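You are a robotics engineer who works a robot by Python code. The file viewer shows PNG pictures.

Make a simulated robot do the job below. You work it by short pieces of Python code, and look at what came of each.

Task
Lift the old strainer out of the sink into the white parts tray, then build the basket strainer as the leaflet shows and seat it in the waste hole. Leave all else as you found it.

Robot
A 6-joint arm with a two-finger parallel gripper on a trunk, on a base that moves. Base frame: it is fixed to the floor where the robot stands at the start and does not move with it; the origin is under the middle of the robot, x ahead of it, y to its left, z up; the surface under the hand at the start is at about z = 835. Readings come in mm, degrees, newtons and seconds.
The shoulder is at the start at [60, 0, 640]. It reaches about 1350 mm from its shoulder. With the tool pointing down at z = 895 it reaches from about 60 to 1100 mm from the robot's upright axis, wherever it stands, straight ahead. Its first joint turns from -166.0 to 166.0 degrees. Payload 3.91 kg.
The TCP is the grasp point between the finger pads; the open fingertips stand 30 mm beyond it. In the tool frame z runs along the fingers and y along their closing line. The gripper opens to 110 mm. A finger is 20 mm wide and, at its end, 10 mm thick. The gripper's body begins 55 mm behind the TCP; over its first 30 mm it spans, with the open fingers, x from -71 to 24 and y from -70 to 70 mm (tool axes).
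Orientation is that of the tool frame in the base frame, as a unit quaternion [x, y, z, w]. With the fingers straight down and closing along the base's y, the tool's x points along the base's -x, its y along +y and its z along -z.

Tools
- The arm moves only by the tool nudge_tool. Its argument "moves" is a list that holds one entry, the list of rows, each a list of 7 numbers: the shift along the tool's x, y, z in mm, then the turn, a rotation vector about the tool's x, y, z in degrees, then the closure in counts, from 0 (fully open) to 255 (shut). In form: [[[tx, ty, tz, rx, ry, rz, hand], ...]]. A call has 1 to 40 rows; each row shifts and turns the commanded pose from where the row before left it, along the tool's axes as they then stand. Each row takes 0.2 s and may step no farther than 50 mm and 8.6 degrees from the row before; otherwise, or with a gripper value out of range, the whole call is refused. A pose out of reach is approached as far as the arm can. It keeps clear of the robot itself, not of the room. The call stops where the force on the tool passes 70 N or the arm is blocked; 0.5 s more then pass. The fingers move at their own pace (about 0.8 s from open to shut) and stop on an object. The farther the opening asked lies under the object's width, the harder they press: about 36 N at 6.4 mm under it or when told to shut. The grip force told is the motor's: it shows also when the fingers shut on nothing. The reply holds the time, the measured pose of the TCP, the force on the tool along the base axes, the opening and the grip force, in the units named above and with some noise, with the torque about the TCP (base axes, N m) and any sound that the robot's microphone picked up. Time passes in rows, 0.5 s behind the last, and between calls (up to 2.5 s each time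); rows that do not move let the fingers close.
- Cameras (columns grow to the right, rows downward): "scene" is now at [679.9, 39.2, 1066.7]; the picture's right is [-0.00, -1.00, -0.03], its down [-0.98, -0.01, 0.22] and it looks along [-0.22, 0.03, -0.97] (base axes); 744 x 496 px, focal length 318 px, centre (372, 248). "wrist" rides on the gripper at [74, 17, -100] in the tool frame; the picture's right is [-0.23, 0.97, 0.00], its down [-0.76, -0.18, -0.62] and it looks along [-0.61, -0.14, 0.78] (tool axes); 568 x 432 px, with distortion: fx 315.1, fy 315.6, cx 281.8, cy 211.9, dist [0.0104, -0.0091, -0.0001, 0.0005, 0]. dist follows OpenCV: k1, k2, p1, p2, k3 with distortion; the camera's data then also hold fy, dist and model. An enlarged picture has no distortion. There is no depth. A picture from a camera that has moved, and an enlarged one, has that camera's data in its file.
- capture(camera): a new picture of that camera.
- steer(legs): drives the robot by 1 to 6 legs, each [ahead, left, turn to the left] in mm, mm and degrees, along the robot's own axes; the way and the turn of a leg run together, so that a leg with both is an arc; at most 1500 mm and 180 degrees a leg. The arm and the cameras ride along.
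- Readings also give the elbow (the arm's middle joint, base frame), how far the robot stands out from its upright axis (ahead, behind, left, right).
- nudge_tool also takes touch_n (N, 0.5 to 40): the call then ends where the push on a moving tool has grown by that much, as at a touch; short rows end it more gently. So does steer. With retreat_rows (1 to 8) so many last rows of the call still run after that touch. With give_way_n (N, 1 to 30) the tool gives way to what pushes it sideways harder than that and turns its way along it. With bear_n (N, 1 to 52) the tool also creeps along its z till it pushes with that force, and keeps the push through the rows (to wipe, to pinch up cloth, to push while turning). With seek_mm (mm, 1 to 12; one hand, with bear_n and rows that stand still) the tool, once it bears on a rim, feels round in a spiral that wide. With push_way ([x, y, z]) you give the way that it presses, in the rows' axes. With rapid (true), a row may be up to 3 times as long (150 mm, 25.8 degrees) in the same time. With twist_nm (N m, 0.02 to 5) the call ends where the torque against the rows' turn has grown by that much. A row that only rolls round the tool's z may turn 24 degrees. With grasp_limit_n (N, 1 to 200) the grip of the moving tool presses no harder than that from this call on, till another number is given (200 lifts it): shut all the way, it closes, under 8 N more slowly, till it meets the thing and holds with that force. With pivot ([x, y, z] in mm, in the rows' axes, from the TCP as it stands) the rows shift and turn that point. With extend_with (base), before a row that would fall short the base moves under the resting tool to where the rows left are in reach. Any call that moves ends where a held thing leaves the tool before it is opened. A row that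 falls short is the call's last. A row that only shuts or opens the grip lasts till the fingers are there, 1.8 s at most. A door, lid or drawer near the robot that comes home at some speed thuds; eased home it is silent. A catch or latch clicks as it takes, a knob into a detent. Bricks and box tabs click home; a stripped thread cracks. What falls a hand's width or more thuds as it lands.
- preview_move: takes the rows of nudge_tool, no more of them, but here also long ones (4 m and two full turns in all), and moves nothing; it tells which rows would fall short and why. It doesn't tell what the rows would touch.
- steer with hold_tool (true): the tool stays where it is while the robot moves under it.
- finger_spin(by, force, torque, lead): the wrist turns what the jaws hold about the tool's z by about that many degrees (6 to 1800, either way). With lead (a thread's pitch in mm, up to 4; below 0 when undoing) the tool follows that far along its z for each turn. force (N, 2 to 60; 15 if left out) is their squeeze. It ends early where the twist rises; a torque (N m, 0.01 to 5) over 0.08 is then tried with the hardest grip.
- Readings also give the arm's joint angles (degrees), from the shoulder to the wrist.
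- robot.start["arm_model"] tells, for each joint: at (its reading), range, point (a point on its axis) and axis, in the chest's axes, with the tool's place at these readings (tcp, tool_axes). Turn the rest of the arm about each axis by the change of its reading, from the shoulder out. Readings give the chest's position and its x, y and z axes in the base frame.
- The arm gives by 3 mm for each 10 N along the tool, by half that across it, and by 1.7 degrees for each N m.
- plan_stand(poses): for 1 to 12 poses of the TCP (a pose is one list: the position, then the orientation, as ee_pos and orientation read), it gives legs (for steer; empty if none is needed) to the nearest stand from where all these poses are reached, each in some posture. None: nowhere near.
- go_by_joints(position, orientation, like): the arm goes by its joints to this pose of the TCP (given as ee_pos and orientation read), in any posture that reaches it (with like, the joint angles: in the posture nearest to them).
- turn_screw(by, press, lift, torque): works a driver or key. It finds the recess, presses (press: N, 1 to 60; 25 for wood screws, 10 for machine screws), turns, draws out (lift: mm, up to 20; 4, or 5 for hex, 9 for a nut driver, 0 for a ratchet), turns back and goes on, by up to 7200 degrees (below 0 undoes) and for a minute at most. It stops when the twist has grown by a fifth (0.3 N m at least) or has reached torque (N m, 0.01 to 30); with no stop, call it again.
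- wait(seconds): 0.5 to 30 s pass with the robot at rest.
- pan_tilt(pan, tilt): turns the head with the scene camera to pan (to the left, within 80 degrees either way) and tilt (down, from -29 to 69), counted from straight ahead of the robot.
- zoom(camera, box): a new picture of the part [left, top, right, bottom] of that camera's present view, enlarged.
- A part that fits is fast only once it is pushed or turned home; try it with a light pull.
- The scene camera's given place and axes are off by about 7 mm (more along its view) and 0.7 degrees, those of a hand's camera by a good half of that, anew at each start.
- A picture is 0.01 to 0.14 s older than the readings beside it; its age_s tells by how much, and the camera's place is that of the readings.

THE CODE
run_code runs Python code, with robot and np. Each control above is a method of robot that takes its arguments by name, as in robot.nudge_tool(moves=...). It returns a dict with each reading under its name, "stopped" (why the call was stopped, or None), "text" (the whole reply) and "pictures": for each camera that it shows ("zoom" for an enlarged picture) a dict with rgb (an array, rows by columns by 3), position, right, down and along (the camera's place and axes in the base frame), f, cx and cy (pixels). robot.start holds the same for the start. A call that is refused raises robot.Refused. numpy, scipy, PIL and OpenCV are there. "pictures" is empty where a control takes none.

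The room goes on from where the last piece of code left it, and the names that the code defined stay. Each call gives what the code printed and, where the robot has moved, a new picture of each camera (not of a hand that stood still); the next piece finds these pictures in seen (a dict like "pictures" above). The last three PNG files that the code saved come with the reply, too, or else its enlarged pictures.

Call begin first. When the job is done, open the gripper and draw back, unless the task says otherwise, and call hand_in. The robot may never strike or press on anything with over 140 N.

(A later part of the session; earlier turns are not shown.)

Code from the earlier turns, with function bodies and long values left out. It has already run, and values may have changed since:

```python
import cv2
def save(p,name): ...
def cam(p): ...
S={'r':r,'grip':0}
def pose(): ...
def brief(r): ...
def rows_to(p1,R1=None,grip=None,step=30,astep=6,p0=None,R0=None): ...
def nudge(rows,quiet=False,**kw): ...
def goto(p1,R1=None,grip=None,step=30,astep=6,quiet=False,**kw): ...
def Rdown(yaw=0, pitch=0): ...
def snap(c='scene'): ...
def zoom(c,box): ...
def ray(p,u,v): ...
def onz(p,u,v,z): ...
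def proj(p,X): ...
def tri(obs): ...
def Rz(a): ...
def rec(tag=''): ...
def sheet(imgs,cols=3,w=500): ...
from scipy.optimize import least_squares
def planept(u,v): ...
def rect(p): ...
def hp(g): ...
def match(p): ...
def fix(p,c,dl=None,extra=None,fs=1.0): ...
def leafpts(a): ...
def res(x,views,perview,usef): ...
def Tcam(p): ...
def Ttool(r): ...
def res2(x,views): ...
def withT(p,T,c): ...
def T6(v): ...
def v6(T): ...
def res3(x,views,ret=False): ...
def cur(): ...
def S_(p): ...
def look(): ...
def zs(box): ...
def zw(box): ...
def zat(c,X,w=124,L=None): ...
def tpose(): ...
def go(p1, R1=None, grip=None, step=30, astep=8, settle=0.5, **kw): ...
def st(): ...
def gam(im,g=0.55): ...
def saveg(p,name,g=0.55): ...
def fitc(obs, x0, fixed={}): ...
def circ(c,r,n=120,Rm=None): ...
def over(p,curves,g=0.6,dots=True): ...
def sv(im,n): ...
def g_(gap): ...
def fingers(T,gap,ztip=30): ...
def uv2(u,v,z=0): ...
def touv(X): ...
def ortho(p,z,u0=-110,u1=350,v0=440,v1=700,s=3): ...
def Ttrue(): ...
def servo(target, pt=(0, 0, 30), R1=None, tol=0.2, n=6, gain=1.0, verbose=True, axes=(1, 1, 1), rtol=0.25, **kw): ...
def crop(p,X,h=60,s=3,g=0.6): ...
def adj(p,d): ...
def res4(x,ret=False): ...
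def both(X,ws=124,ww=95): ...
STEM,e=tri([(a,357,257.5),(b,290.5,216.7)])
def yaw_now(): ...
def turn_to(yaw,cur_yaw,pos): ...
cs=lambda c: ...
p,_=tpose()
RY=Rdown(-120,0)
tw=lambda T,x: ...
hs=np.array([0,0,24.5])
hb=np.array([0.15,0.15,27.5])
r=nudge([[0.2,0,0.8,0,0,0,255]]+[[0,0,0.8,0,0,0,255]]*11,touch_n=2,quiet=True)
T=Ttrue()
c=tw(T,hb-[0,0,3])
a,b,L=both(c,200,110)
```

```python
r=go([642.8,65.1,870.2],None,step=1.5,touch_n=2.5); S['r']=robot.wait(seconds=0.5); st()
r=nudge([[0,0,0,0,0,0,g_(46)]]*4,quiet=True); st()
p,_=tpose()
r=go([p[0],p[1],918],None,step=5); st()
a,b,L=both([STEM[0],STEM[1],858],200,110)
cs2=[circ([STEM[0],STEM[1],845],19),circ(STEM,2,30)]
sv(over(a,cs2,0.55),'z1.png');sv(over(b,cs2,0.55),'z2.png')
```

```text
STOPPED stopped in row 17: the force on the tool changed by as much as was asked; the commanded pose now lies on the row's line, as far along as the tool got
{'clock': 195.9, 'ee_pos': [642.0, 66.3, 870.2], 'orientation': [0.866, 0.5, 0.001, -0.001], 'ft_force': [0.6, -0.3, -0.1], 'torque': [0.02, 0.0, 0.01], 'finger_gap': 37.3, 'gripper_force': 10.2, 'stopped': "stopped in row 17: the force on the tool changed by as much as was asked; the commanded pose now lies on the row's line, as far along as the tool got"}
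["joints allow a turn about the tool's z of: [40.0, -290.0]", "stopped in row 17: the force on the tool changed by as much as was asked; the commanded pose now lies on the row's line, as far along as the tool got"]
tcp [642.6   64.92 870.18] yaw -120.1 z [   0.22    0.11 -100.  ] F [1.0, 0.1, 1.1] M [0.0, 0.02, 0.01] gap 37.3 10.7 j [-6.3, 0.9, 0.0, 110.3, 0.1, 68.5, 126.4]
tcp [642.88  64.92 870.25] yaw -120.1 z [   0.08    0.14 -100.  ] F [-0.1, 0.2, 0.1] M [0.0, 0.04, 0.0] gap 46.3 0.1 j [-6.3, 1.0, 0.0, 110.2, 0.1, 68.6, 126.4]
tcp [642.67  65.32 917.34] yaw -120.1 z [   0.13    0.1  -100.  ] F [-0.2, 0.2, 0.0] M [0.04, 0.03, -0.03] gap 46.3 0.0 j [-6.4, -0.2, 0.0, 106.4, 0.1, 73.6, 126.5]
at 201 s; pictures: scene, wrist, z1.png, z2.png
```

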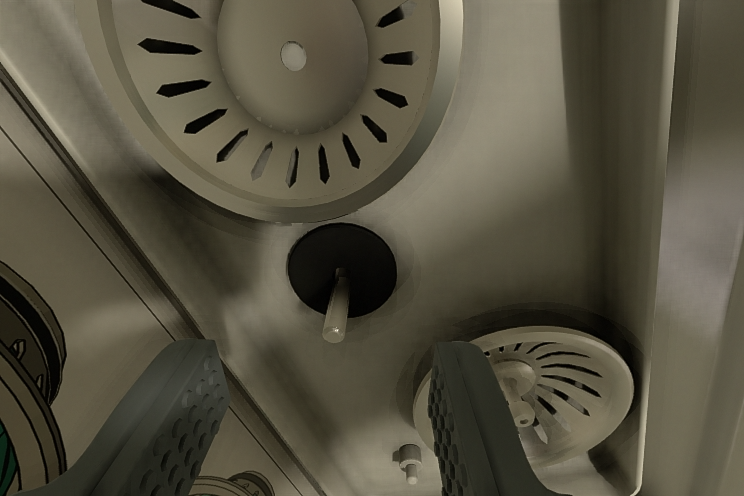

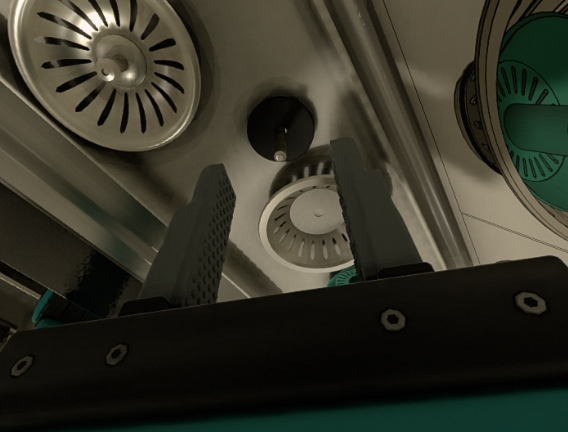

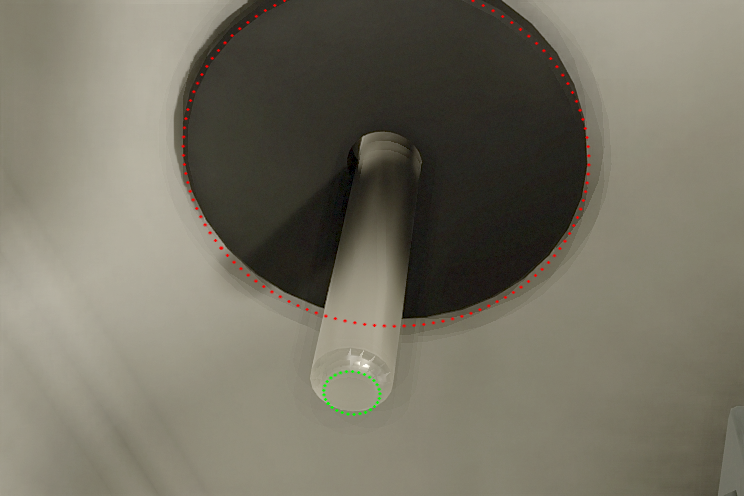

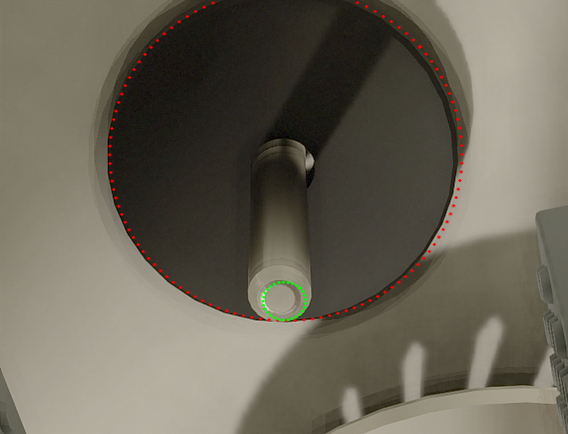

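```python
r=go([585,40,970],RY,step=20)
turn_to(133,-120,[585,40,970]); RY=Rdown(133,0)
BAS=np.array([620.3,2.0,840.5])
r=go([BAS[0],BAS[1],935],RY,grip=g_(88),step=15)
r=go([BAS[0],BAS[1],910],RY,step=8); st()
a,b,L=both(BAS+[0,0,10],420,240)
cb=lambda c:[circ(c+[0,0,18],40.5),circ(c,20),circ(c,3.5,40)]
sv(over(a,cb(BAS)),'z1.png');sv(over(b,cb(BAS)),'z2.png')
a2,b2,L=both(BAS);sv(sheet([crop(a2,BAS,80,3),crop(b2,BAS,80,3)],2,480),'z3.png')
```

```text
tcp [620.01   1.01 909.4 ] yaw 133.4 z [  -0.12    0.22 -100.  ] F [0.7, 0.3, 0.8] M [0.0, 0.01, 0.03] gap 87.6 0.1 j [-0.1, -2.5, 0.0, 109.7, 0.2, 72.6, -133.3]
at 215 s; pictures: scene, wrist, z1.png, z2.png, z3.png
```

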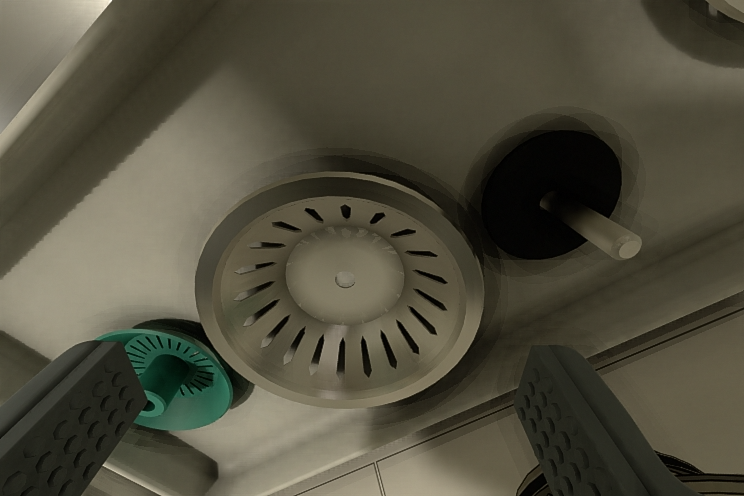

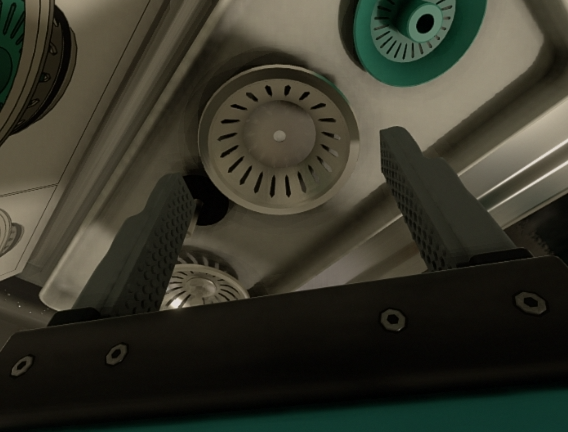

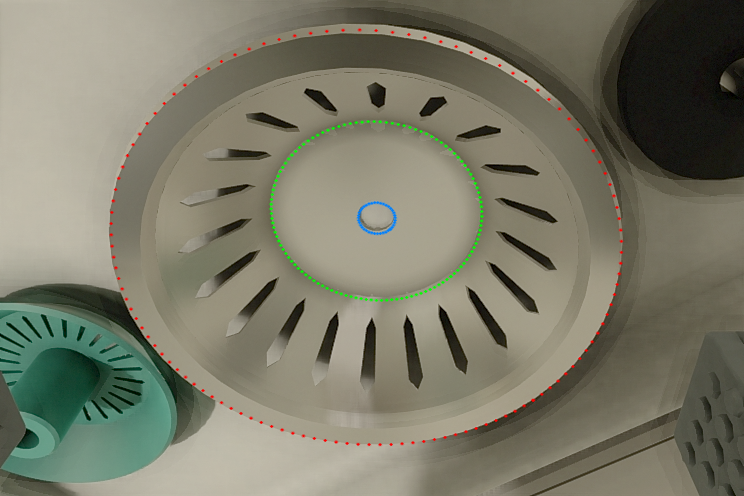

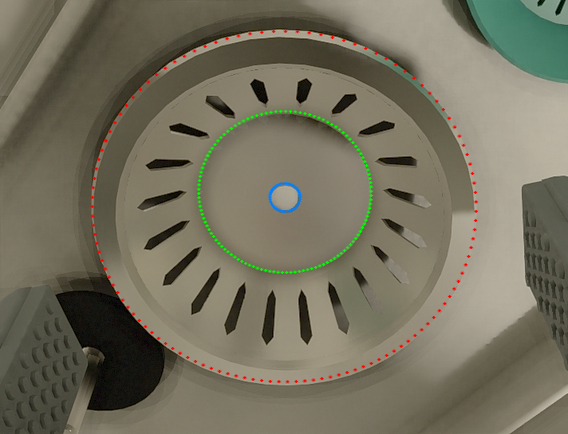

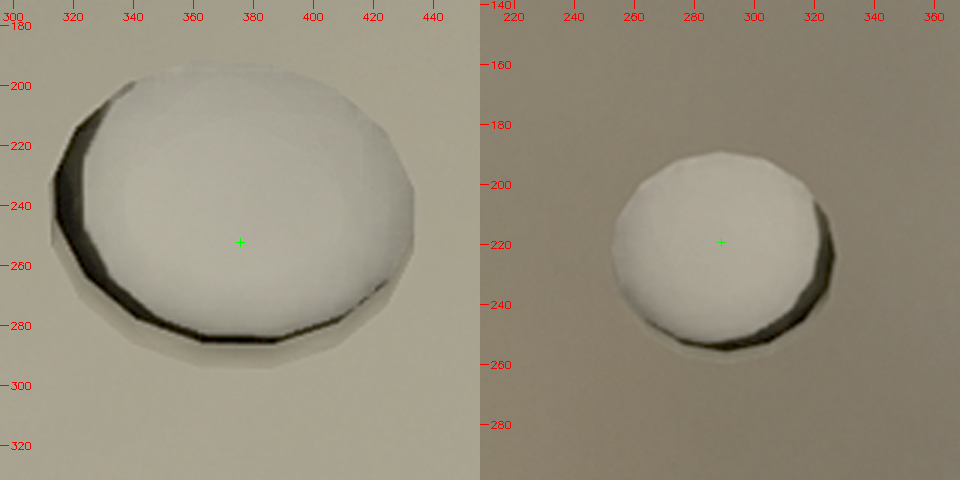

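```python
BAS,e=tri([(a2,373,243.5),(b2,289.5,224.5)]);print(BAS,e)
servo([BAS[0],BAS[1],870],R1=RY,n=2,tol=0.35,gain=0.8)
r=go([BAS[0],BAS[1],882.5],RY,step=2,touch_n=3); st()
if not r['stopped']:
    e=servo([BAS[0],BAS[1],852.5],R1=RY,n=4,tol=0.35,gain=0.7); st()
    r=nudge([[0,0,0,0,0,0,255]]*7,grasp_limit_n=14); st(); TB=Ttrue()
```

```text
[619.9    2.38 840.46] [0.10670005025749593, 0.10670005025751379]
  err [-0.08  1.3  -9.4 ] [-0.04  0.14  0.36]
  err [ 0.41 -0.24 -2.01] [ 0.   -0.33 -0.14]
  err [-0.57 -0.23 -0.92] [ 0.04  0.21 -0.15]
tcp [619.85   1.27 882.67] yaw 133.2 z [   0.01   -0.26 -100.  ] F [0.2, -0.3, -0.4] M [0.01, 0.01, -0.01] gap 87.6 0.1 j [-0.2, -1.9, 0.0, 112.0, -0.1, 69.7, -132.9]
  err [ 0.05  1.18 -0.17] [ 0.1  -0.11  0.23]
  err [-0.16  0.48  0.03] [ 0.1  -0.11  0.24]
  err [ 0.   -0.35  0.27] [ 0.14 -0.07 -0.26]
tcp [619.92   2.8  882.23] yaw 132.7 z [  -0.1    -0.26 -100.  ] F [0.7, 0.2, -0.3] M [0.02, 0.02, -0.02] gap 87.6 0.0 j [-0.3, -1.8, 0.0, 112.0, -0.1, 69.7, -132.3]
{'clock': 224.6, 'ee_pos': [620.1, 3.0, 881.4], 'orientation': [0.916, -0.401, -0.001, 0.002], 'ft_force': [-0.1, 0.4, 0.1], 'torque': [-0.01, 0.02, -0.03], 'finger_gap': 77.8, 'gripper_force': 13.3, 'stopped': None}
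['mean force: [-0.04, -0.02, 0.14]', "joints allow a turn about the tool's z of: [300.0, -40.0]"]
tcp [619.94   2.79 881.92] yaw 132.7 z [  -0.38   -0.28 -100.  ] F [-0.1, 0.4, 0.1] M [-0.01, 0.02, -0.03] gap 77.8 13.3 j [-0.3, -1.8, 0.0, 111.9, -0.1, 69.9, -132.3]
at 225 s; pictures: scene, wrist
```

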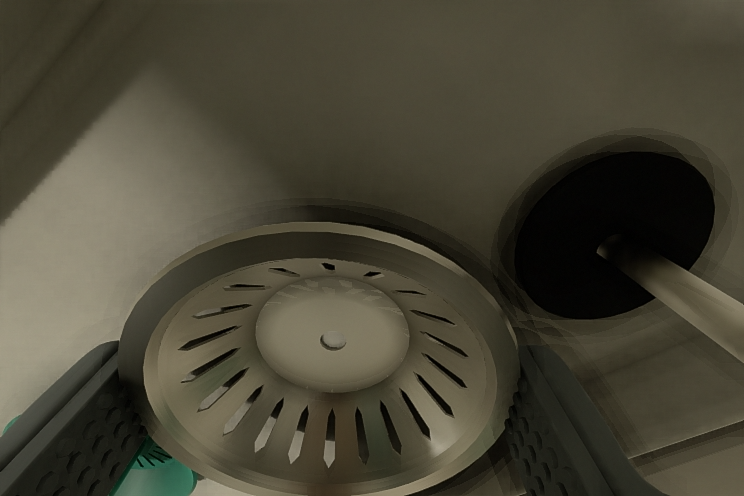

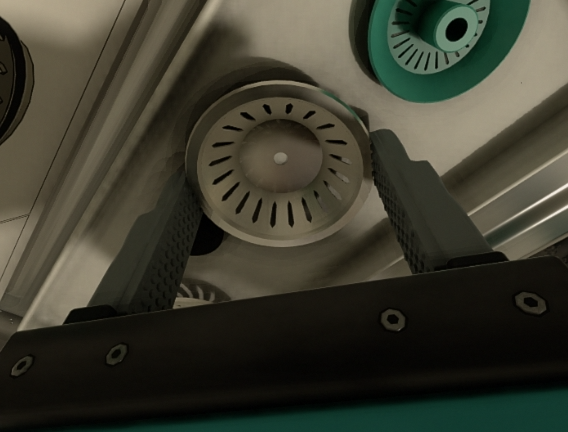

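```python
p,_=tpose()
r=go([p[0],p[1],890],None,step=2); st()
r=go([p[0],p[1],932],None,step=6)
r=go([STEM[0],STEM[1],932],RY,step=8); st()
hbk=(np.linalg.inv(TB)@np.r_[BAS,1])[:3];print(hbk)
T=Ttrue();c=tw(T,hbk)
a,b,L=both(c,430,240)
sv(over(a,cb(c)),'z1.png');sv(over(b,cb(c)),'z2.png')
a2,b2,L=both(c);sv(sheet([crop(a2,c,100,3),crop(b2,c,100,3)],2,600),'z3.png')
```

```text
tcp [619.23   2.7  890.3 ] yaw 132.7 z [  -0.4    -0.27 -100.  ] F [0.1, -0.1, -0.5] M [0.0, 0.03, 0.0] gap 77.8 13.2 j [-0.3, -2.1, 0.0, 111.3, -0.1, 70.8, -132.3]
tcp [642.59  66.74 931.42] yaw 132.7 z [   0.15    0.2  -100.  ] F [0.9, 0.2, -0.8] M [0.0, 0.0, 0.0] gap 77.8 13.4 j [-6.5, -0.4, 0.0, 105.2, 0.1, 74.9, -126.2]
[ 0.3   0.12 41.45]
at 232 s; pictures: scene, wrist, z1.png, z2.png, z3.png
```

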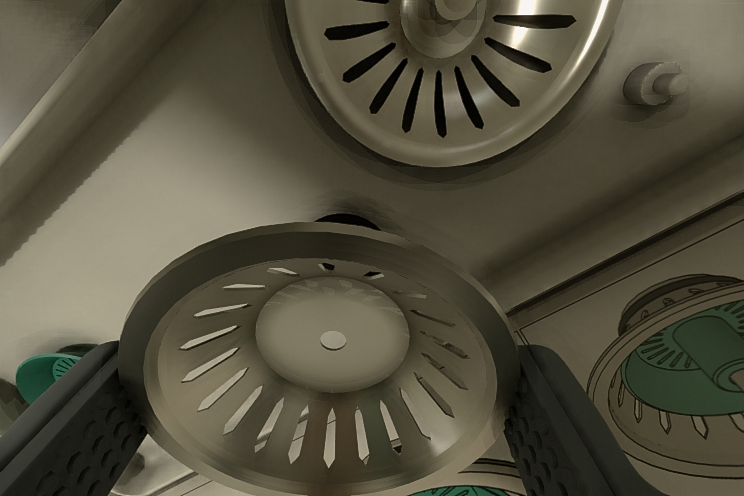

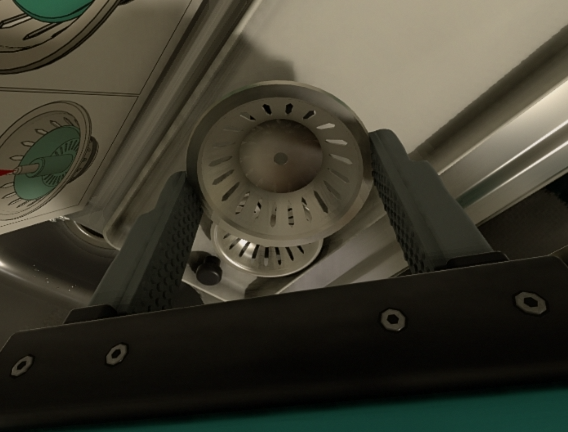

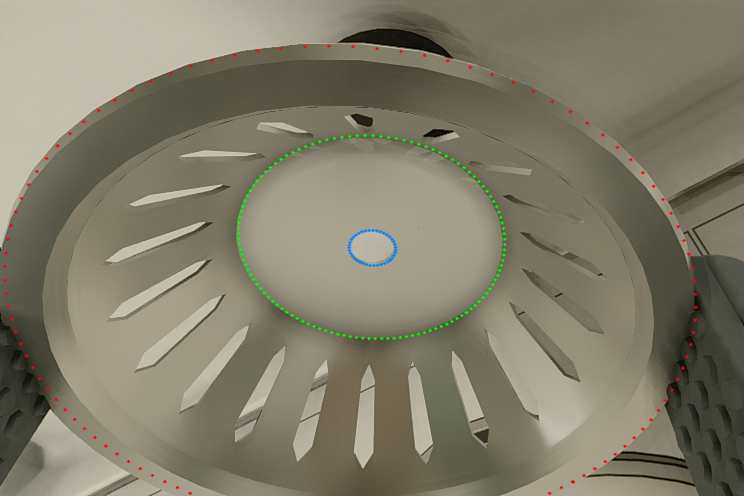

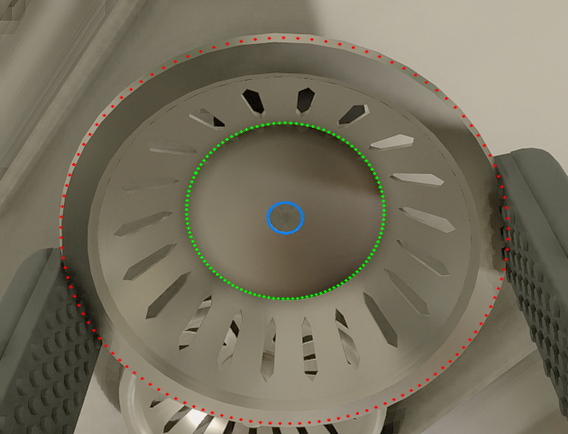

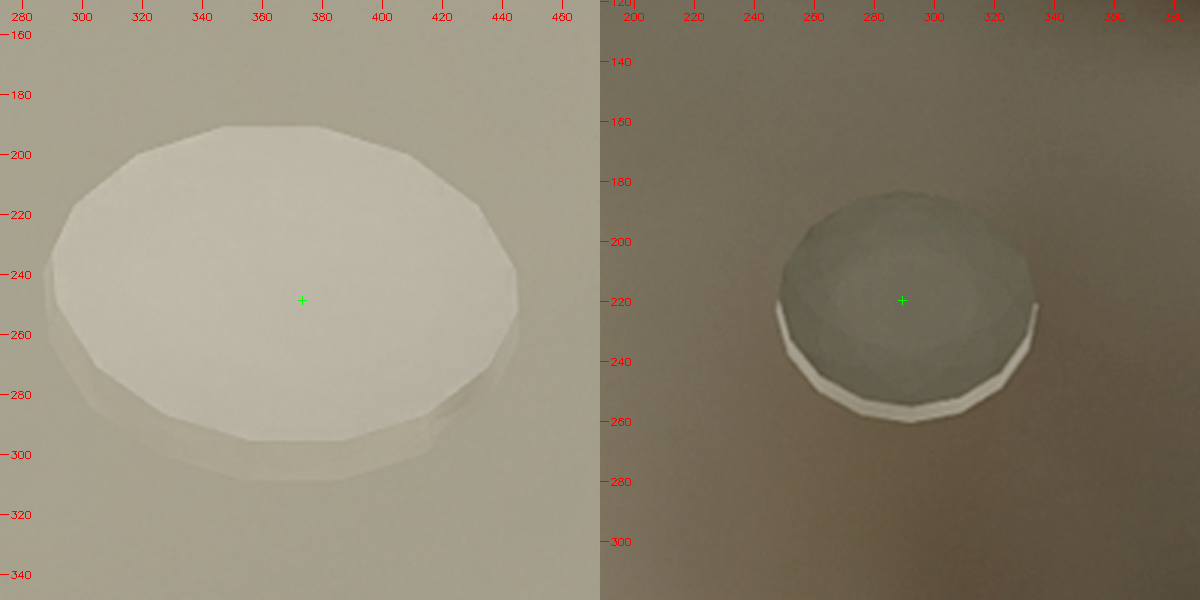

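```python
X,e=tri([(a2,366.5,250),(b2,291,221.5)]);hbk=(np.linalg.inv(L['T'])@np.r_[X,1])[:3];print(hbk,e)
STEM=np.array([643.15,65.35,874.9])
r=go([STEM[0],STEM[1],STEM[2]+hbk[2]+5],RY,step=3)
servo([STEM[0],STEM[1],STEM[2]+2.5],pt=hbk,R1=RY,n=6,tol=0.3,gain=0.7); st()
T=Ttrue();c=tw(T,hbk)
a,b,L=both(c,124,95)
sv(sheet([over(a,[circ(STEM,2,30),circ(c,3.5,30)],0.6),over(b,[circ(STEM,2,30),circ(c,3.5,30)],0.6)],2,700),'z1.png')
```

```text
[ 0.22  0.31 41.25] [0.0811671665294258, 0.08116716652967992]
  err [-0.46  0.86 -2.74] [-0.09  0.05  0.23]
  err [-0.07 -0.05 -1.25] [-0.1   0.04  0.23]
  err [-0.3   0.44  0.09] [-0.04  0.07 -0.27]
  err [-0.3   0.44  0.09] [-0.04  0.07 -0.26]
  err [ 0.07 -0.42 -0.18] [0.01 0.1  0.24]
  err [-0.2   0.05  0.09] [ 0.05 -0.37  0.24]
tcp [643.27  65.89 918.56] yaw 133.2 z [   0.37   -0.54 -100.  ] F [-0.1, -0.3, -1.2] M [0.03, 0.0, -0.03] gap 77.8 13.3 j [-6.6, -0.2, 0.0, 106.3, -0.3, 73.5, -126.5]
at 239 s; pictures: scene, wrist, z1.png
```

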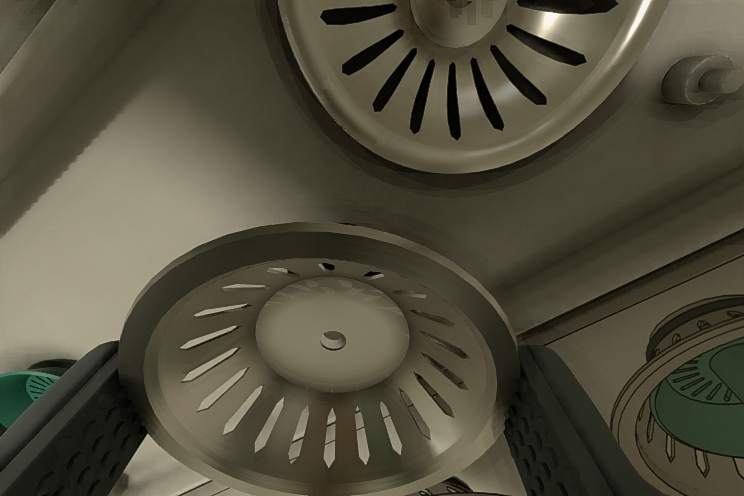

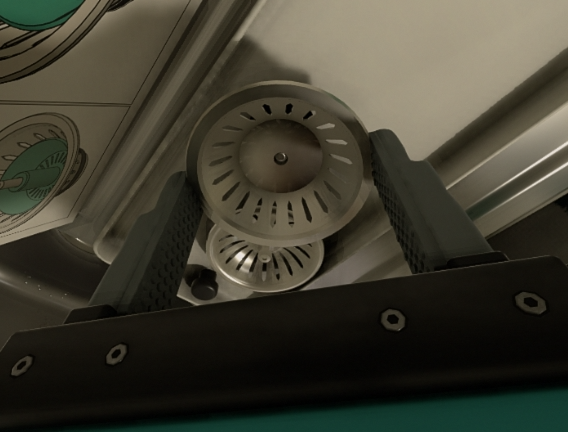

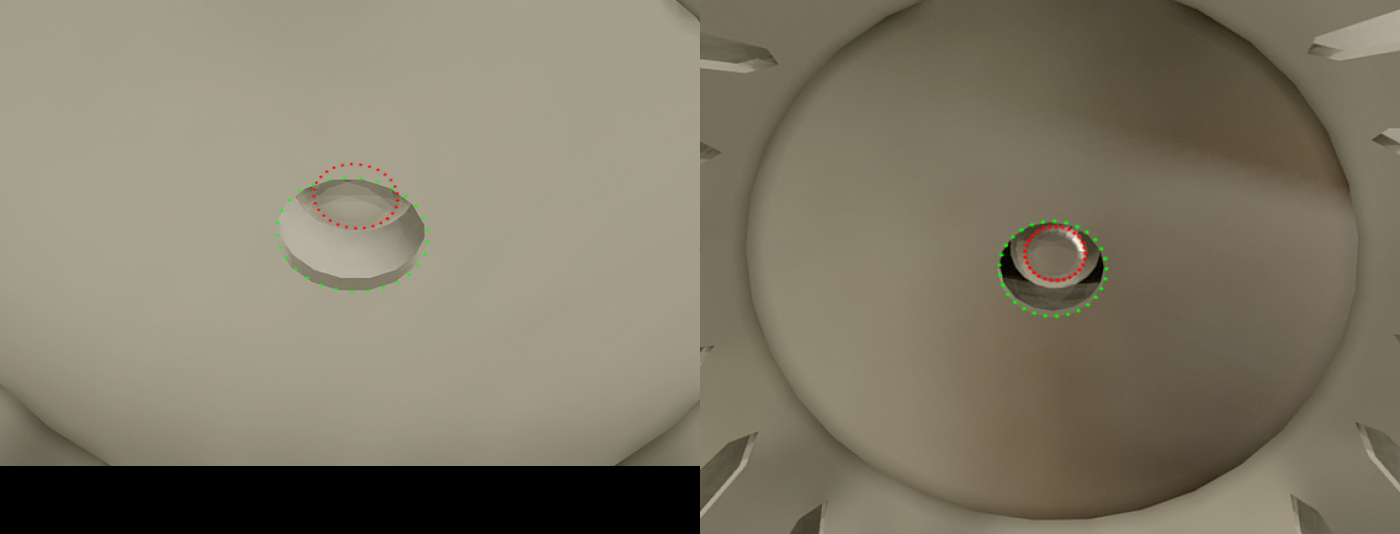

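```python
p,_=tpose()
r=go([p[0],p[1],p[2]-8],None,step=0.8,touch_n=2); st()
if not r['stopped']:
    T=Ttrue();print('hole err',STEM[:2]-tw(T,hbk)[:2])
    r=go([STEM[0]+0.1,STEM[1]+0.4,886.0],RY,step=1.2,touch_n=2.5); S['r']=robot.wait(seconds=0.5); st()
    T=Ttrue();print('hole',tw(T,hbk))
```

```text
tcp [642.76  65.79 911.05] yaw 133.2 z [   0.35   -0.54 -100.  ] F [0.3, -0.3, -0.1] M [-0.01, 0.0, 0.0] gap 77.8 13.8 j [-6.6, -0.1, 0.0, 107.0, -0.3, 72.7, -126.5]
hole err [0.32 0.15]
STOPPED stopped in row 21: the force on the tool changed by as much as was asked; the commanded pose now lies on the row's line, as far along as the tool got
{'clock': 246.4, 'ee_pos': [643.6, 65.3, 886.9], 'orientation': [0.916, -0.4, -0.002, 0.0], 'ft_force': [-0.3, 0.1, 0.5], 'torque': [0.07, 0.02, 0.05], 'finger_gap': 77.7, 'gripper_force': 12.9, 'stopped': "stopped in row 21: the force on the tool changed by as much as was asked; the commanded pose now lies on the row's line, as far along as the tool got"}
["joints allow a turn about the tool's z of: [290.0, -40.0]", "stopped in row 21: the force on the tool changed by as much as was asked; the commanded pose now lies on the row's line, as far along as the tool got"]
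tcp [643.01  65.2  887.85] yaw 132.9 z [  -0.22   -0.   -100.  ] F [-0.2, 0.5, -0.1] M [0.05, 0.01, -0.01] gap 77.7 13.2 j [-6.4, 0.6, 0.0, 108.8, 0.0, 70.6, -126.5]
hole [642.84  64.82 846.6 ]
at 247 s; pictures: scene, wrist
```

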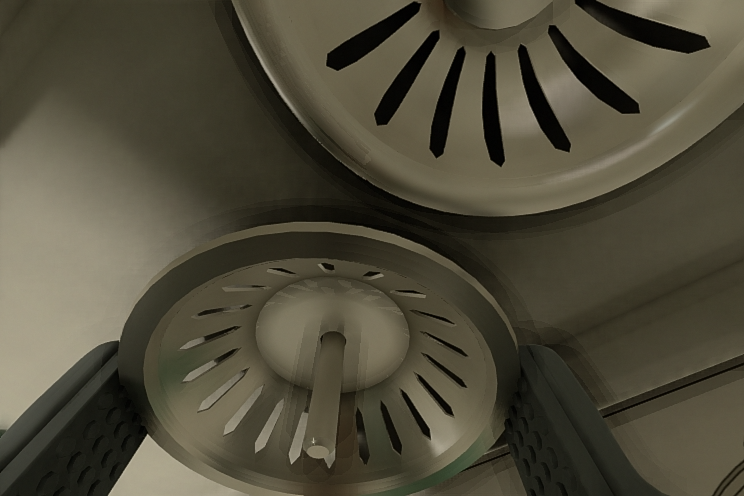

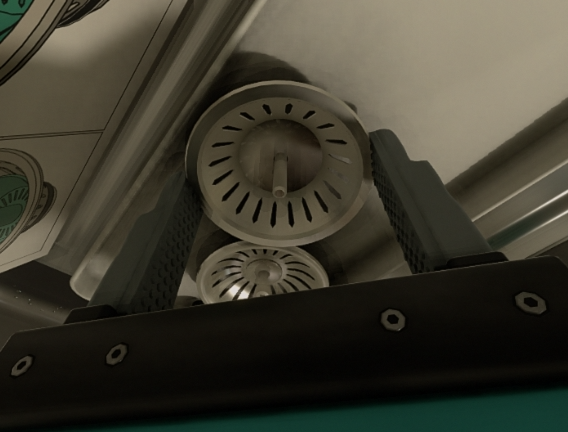

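```python
r=nudge([[0,0,0,0,0,0,g_(88)]]*4,quiet=True); st()
p,_=tpose()
r=go([p[0],p[1],916],None,step=4); st()
a,b,L=both(STEM)
sv(sheet([crop(a,STEM,80,3),crop(b,STEM,80,3)],2,480),'z1.png')
```

```text
tcp [642.47  65.49 887.62] yaw 132.9 z [  -0.33   -0.03 -100.  ] F [0.2, -0.5, -0.9] M [0.0, -0.02, 0.02] gap 87.5 0.0 j [-6.4, 0.5, 0.0, 108.8, 0.0, 70.6, -126.4]
tcp [642.98  66.08 915.53] yaw 132.9 z [  -0.31   -0.03 -100.  ] F [-0.9, -0.2, -0.9] M [-0.01, 0.0, 0.0] gap 87.5 0.0 j [-6.5, 0.0, 0.0, 106.4, 0.0, 73.6, -126.4]
at 251 s; pictures: scene, wrist, z1.png
```

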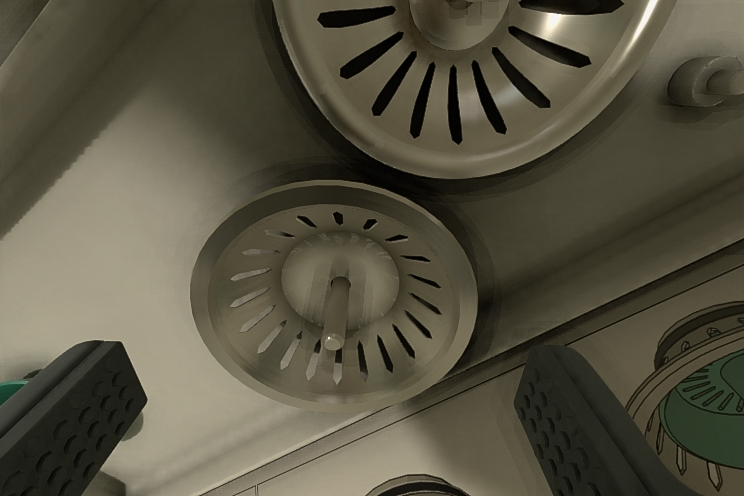

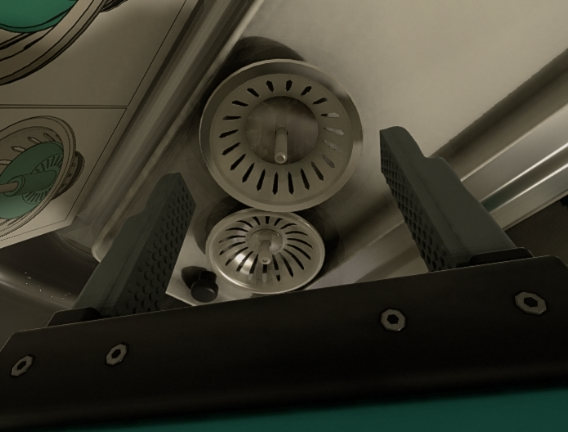

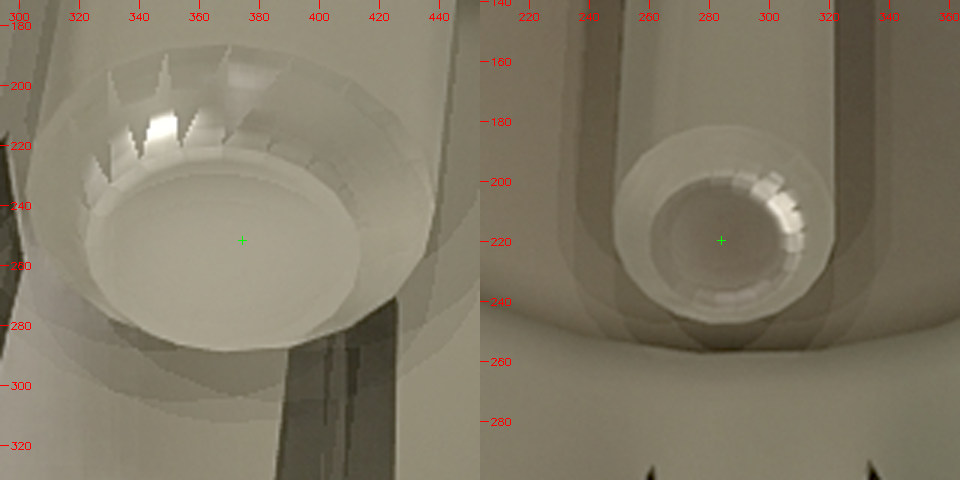

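```python
STEM,e=tri([(a,368,254),(b,284.5,220)]);print(STEM,e)
GR=np.array([597.8,-75.6,857.5])
r=go([STEM[0],STEM[1],930],RY,grip=g_(22),step=8)
r=go([GR[0],GR[1],930],RY,step=15)
r=go([GR[0],GR[1],900],RY,step=8); st()
a,b,L=both(GR)
sv(sheet([crop(a,GR,110,3),crop(b,GR,110,3)],2,660),'z1.png')
```

```text
[643.05  65.22 875.05] [0.09924376014357204, 0.09924376014355815]
tcp [598.22 -74.86 900.08] yaw 133.0 z [  -0.74   -0.09 -100.  ] F [-0.1, -1.3, 0.6] M [0.01, 0.03, -0.02] gap 23.0 0.1 j [7.9, -3.7, 0.0, 112.0, -0.1, 72.0, -140.8]
at 257 s; pictures: scene, wrist, z1.png
```

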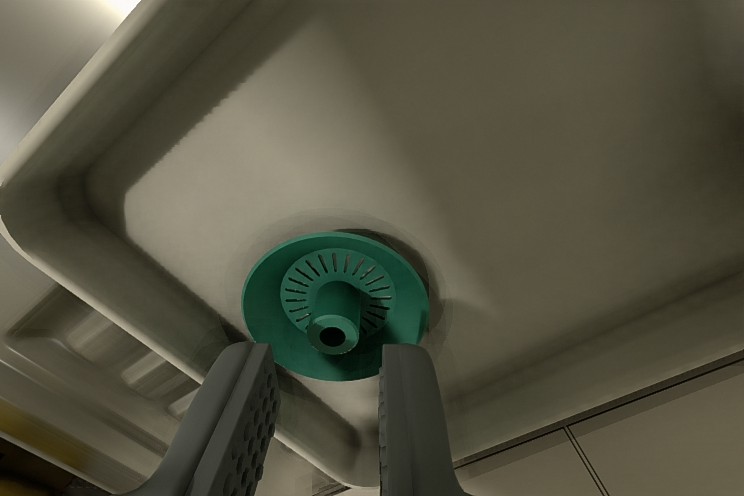

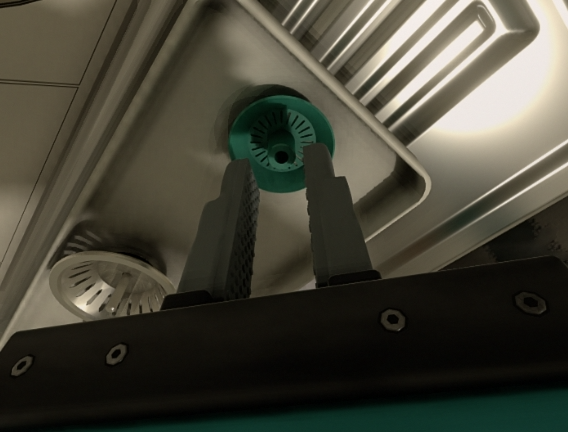

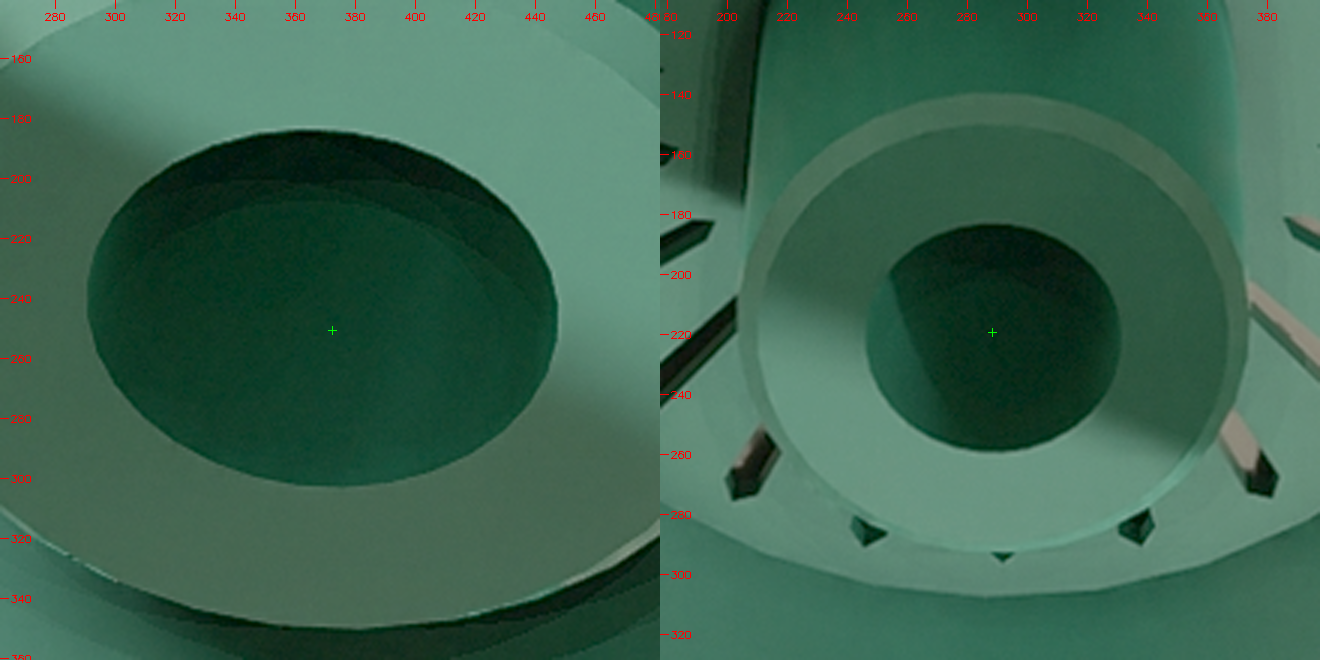

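```python
GR,e=tri([(a,369,244),(b,288.5,221.3)]);print(GR,e)
servo([GR[0],GR[1],862],R1=RY,n=2,tol=0.35,gain=0.8,rtol=0.2)
r=go([GR[0],GR[1],878.7],RY,step=2,touch_n=3); st()
if not r['stopped']:
    e=servo([GR[0],GR[1],848.7],R1=RY,n=4,tol=0.35,gain=0.7,rtol=0.18); st()
    r=nudge([[0,0,0,0,0,0,255]]*7,grasp_limit_n=14,quiet=True); st(); TG=Ttrue()
    p,_=tpose()
    r=go([p[0],p[1],888],None,step=2); st()
    r=go([p[0],p[1],930],None,step=6); st()
    hg=(np.linalg.inv(TG)@np.r_[GR,1])[:3];print(hg)
    T=Ttrue();c=tw(T,hg);Rg=T[:3,:3]@TG[:3,:3].T
    cg=lambda c,Rg:[circ(c,3.5,40,Rg),circ(c+Rg@[0,0,-17.6],18,120,Rg),circ(c+Rg@[0,0,-8.5],26.5,120,Rg)]
    a,b,L=both(c+[0,0,-8],340,180)
    sv(over(a,cg(c,Rg)),'z1.png');sv(over(b,cg(c,Rg)),'z2.png')
```

```text
[597.59 -75.45 857.38] [0.09257527180120315, 0.09257527180111069]
  err [-0.42 -0.56 -8.08] [ 0.35  0.25 -0.01]
  err [ 0.33  0.08 -1.27] [-0.19 -0.2   0.  ]
  err [-0.54  0.27 -0.16] [-0.16  0.36 -0.  ]
tcp [598.6  -75.05 879.15] yaw 133.0 z [   0.13   -0.1  -100.  ] F [1.4, 0.2, 0.1] M [-0.01, 0.02, 0.01] gap 20.0 0.0 j [7.9, -3.3, 0.0, 113.8, 0.0, 69.2, -140.9]
  err [-1.05 -0.37 -0.45] [-0.02 -0.09 -0.  ]
  err [ 0.26 -0.95 -0.28] [ 0.23 -0.03  0.02]
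  err [0.18 0.35 0.16] [ 0.08 -0.09  0.05]
  err [ 0.78 -0.28  0.04] [-0.06  0.08  0.06]
  err [-0.11 -0.08  0.04] [-0.06  0.08  0.07]
tcp [597.71 -75.42 878.66] yaw 133.1 z [  -0.03    0.17 -100.  ] F [-0.4, -0.6, -0.5] M [-0.06, 0.03, -0.03] gap 21.0 0.1 j [8.0, -3.4, 0.0, 113.9, 0.1, 69.3, -141.1]
tcp [597.97 -74.91 878.14] yaw 133.1 z [   0.13    0.14 -100.  ] F [0.0, 0.4, -0.2] M [0.0, 0.02, 0.01] gap 13.2 11.2 j [8.0, -3.3, 0.0, 114.0, 0.1, 69.1, -141.1]
tcp [597.84 -75.4  887.98] yaw 133.1 z [   0.03    0.17 -100.  ] F [-0.2, 0.3, 0.1] M [0.0, 0.0, -0.01] gap 13.1 14.2 j [8.0, -3.6, 0.0, 113.2, 0.1, 70.2, -141.1]
tcp [598.24 -74.2  930.98] yaw 133.1 z [   0.02    0.17 -100.  ] F [0.2, 0.2, -0.4] M [-0.02, -0.01, 0.0] gap 13.1 14.2 j [7.9, -4.5, 0.0, 109.5, 0.1, 74.8, -141.0]
[ 0.13  0.69 20.75]
at 278 s; pictures: scene, wrist, z1.png, z2.png
```

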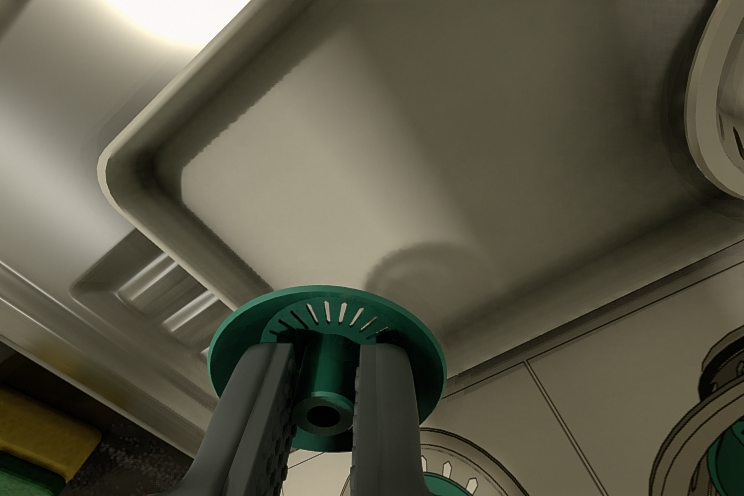

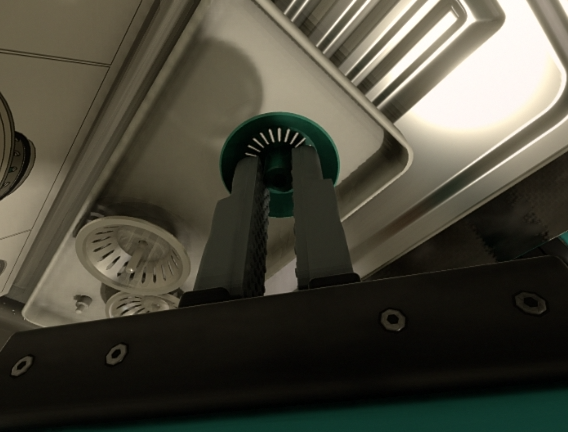

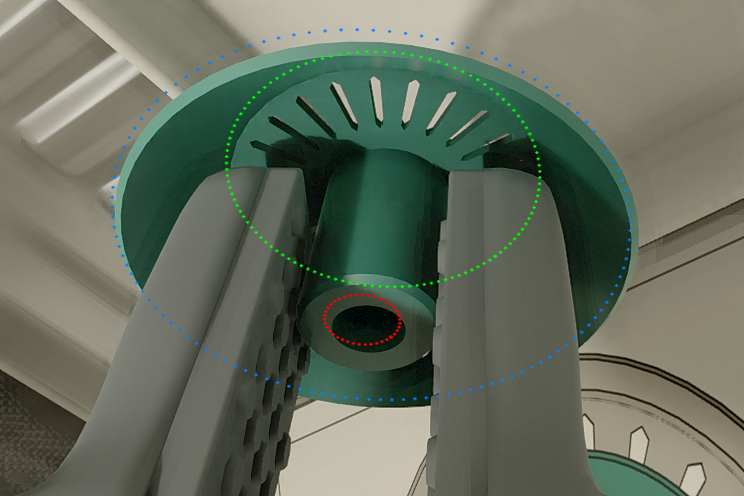

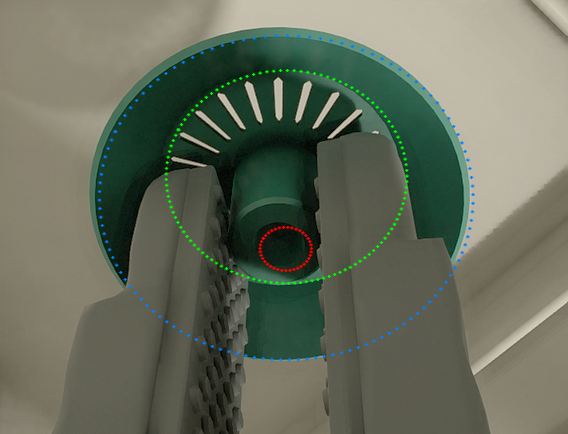

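```python
T=L['T']
f_=tw(T,[0,0,38.3])
a3=zat('scene',tw(T,[-11,0,38.3]),w=170,L=L);b3=zat('wrist',tw(T,[11,0,38.3]),w=95,L=L)
c=tw(T,[1,0,20.7]);a2=zat('scene',c,w=124,L=L);b2=zat('wrist',c,w=95,L=L)
def slots(p,amin=60):
    im=p['rgb'].astype(float);m=((im[...,0]>0.8*im[...,1])&(im[...,1]>70)).astype(np.uint8)
    n,lab,stt,cen=cv2.connectedComponentsWithStats(m)
    return [(cen[i].round(1).tolist(),int(stt[i,4])) for i in range(1,n) if amin<stt[i,4]<4000]
print(slots(a3));print(slots(b3))
saveg(a3,'z1.png');saveg(b3,'z2.png')
sv(sheet([crop(a2,c,120,3,0.45),crop(b2,c,120,3,0.4)],2,720),'z3.png')
```

```text
[([356.3, 234.5], 1265), ([422.2, 240.2], 1509), ([290.4, 241.1], 776), ([485.6, 257.5], 1011), ([541.5, 285.9], 502), ([596.7, 318.4], 131)]
[([311.8, 175.6], 1050), ([358.8, 180.7], 934), ([264.8, 181.7], 893), ([402.8, 196.8], 777), ([221.3, 198.3], 731), ([440.7, 222.3], 627), ([184.8, 224.9], 575), ([158.0, 259.1], 452), ([138.4, 297.3], 329), ([551.7, 330.7], 88)]
at 278 s; pictures: z1.png, z2.png, z3.png
```

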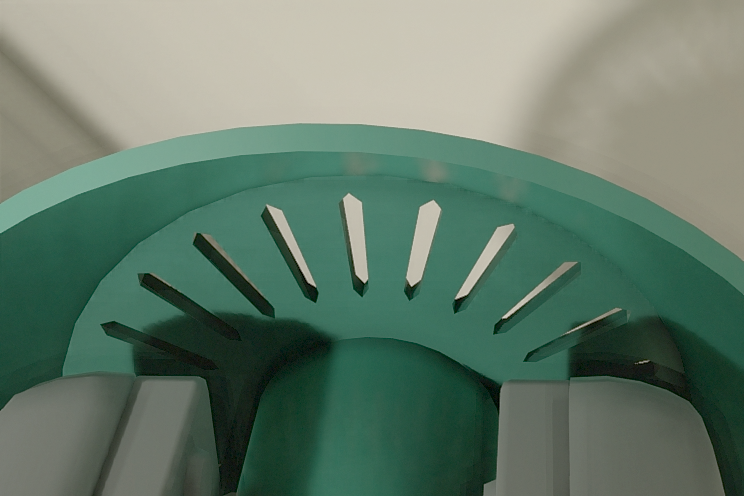

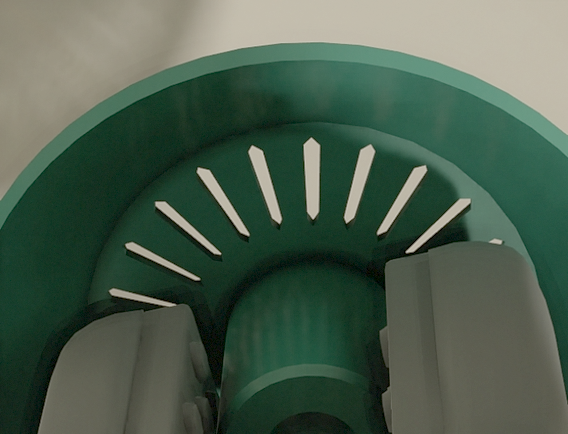

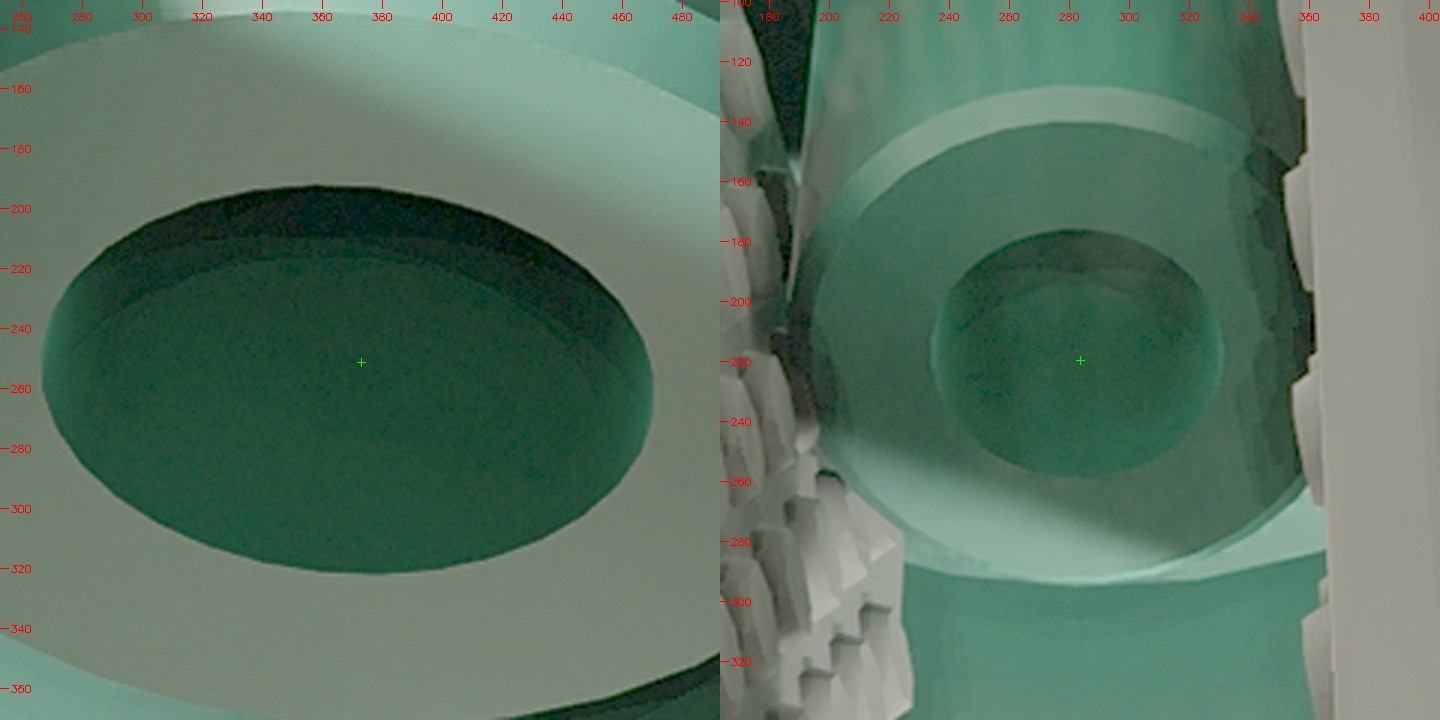

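```python
so=[(101,325),(139,274),(197,233),(267,205),(348,193),(433,200),(513,225),(579,263),(626,310)]
si=[(217,367),(241,340),(274,317),(315,302),(362,296),(410,300),(455,313),(494,333),(525,361)]
wo=[(124,244),(155,202),(197,167),(251,145),(311,137),(371,144),(426,165),(471,200)]
wi=[(201,280),(222,257),(248,240),(279,229),(313,224),(347,226),(379,237),(406,254)]
Ti=np.linalg.inv(T)
def ontool(p,u,v,z):
    o,d=ray(p,u,v);o=Ti[:3,:3]@o+Ti[:3,3];d=Ti[:3,:3]@d;return o+d*(z-o[2])/d[2]
angs=lambda p,P:[np.degrees(np.arctan2(*(ontool(p,u,v,38.3)[:2]-[1.2,0])[::-1]))%360 for u,v in P]
As,Aw=angs(a3,so),angs(b3,wo);print(np.round(As,1),np.round(Aw,1))
ph=np.degrees(np.angle(np.mean(np.exp(1j*np.radians(np.r_[As,Aw])*24))))/24
ks=np.round((np.array(As)-ph)/15);kw=np.round((np.array(Aw)-ph)/15)
def gres(x):
    M=T@T6(x[:6]);out=[]
    for p,P,k,rr in((a3,so,ks,x[6]),(a3,si,ks,x[7]),(b3,wo,kw,x[6]),(b3,wi,kw,x[7])):
        t=np.radians(k*15);X=np.c_[rr*np.cos(t),rr*np.sin(t),0*t]@M[:3,:3].T+M[:3,3]
        out.append((proj(p,X)-P).ravel())
    top=tw(M,[0,0,-x[8]])
    out+= [2*(proj(a2,top)[0]-(368.7,258.5)),2*(proj(b2,top)[0]-(282.7,217.7))]
    return np.concatenate(out)
s=least_squares(gres,[1,0,38.3,0,0,ph,16,10,17.5]);print(s.x,np.sqrt(np.mean(s.fun**2)))
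MG=T6(s.x[:6]);gb=tw(MG,[0,0,1.0]);gt=tw(MG,[0,0,-s.x[8]]);print('bottom',gb,'top',gt)
```

```text
[113.6 128.8 144.5 160.  175.9 192.2 208.6 224.4 239.6] [310.5 325.7 341.  356.6  12.5  28.3  44.   59.7]
[ 1.12  0.09 37.19  0.08 -0.28 -2.75 16.66  9.91 16.62] 1.150574816226843
bottom [ 1.11  0.09 38.19] top [ 1.2   0.11 20.57]
at 278 s; pictures: none, as the robot has not moved
```

```python
gb=np.array([1.1,0.1,38.8]); STEM=np.array([643.07,65.25,874.95])
off=RY.apply(gb)
r=go([STEM[0]-off[0],STEM[1]-off[1],930],RY,step=12)
r=go([STEM[0]-off[0],STEM[1]-off[1],STEM[2]+38.8+3],RY,step=3)
e=servo([STEM[0],STEM[1],STEM[2]+1.2],pt=gb,R1=RY,n=8,tol=0.3,gain=0.7); st()
if np.linalg.norm(e[:2])<0.55:
    p,_=tpose()
    r=go([p[0],p[1],p[2]-8],None,step=0.7,touch_n=2); S['r']=robot.wait(seconds=0.5); st()
    print('hole err',STEM[:2]-tw(Ttrue(),gb)[:2])
```

```text
err [-0.57 -0.41 -1.96] [-0.06  0.04  0.09]
  err [-0.36 -0.11 -0.85] [-0.06  0.04  0.09]
  err [ 0.14 -0.41 -0.65] [-0.06  0.04  0.09]
  err [-0.06  0.09  0.55] [-0.06  0.04  0.09]
tcp [642.44  65.98 914.4 ] yaw 133.1 z [   0.02    0.12 -100.  ] F [-0.2, -0.5, -0.3] M [0.02, 0.02, -0.01] gap 13.1 14.3 j [-6.4, -0.1, 0.0, 106.7, 0.1, 73.2, -126.6]
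tcp [642.64  66.18 906.6 ] yaw 133.1 z [   0.02    0.12 -100.  ] F [-0.5, 0.0, 0.3] M [0.0, -0.03, 0.0] gap 13.1 13.4 j [-6.5, 0.1, 0.0, 107.3, 0.1, 72.4, -126.6]
hole err [-0.25 -0.11]
at 290 s; pictures: scene, wrist
```

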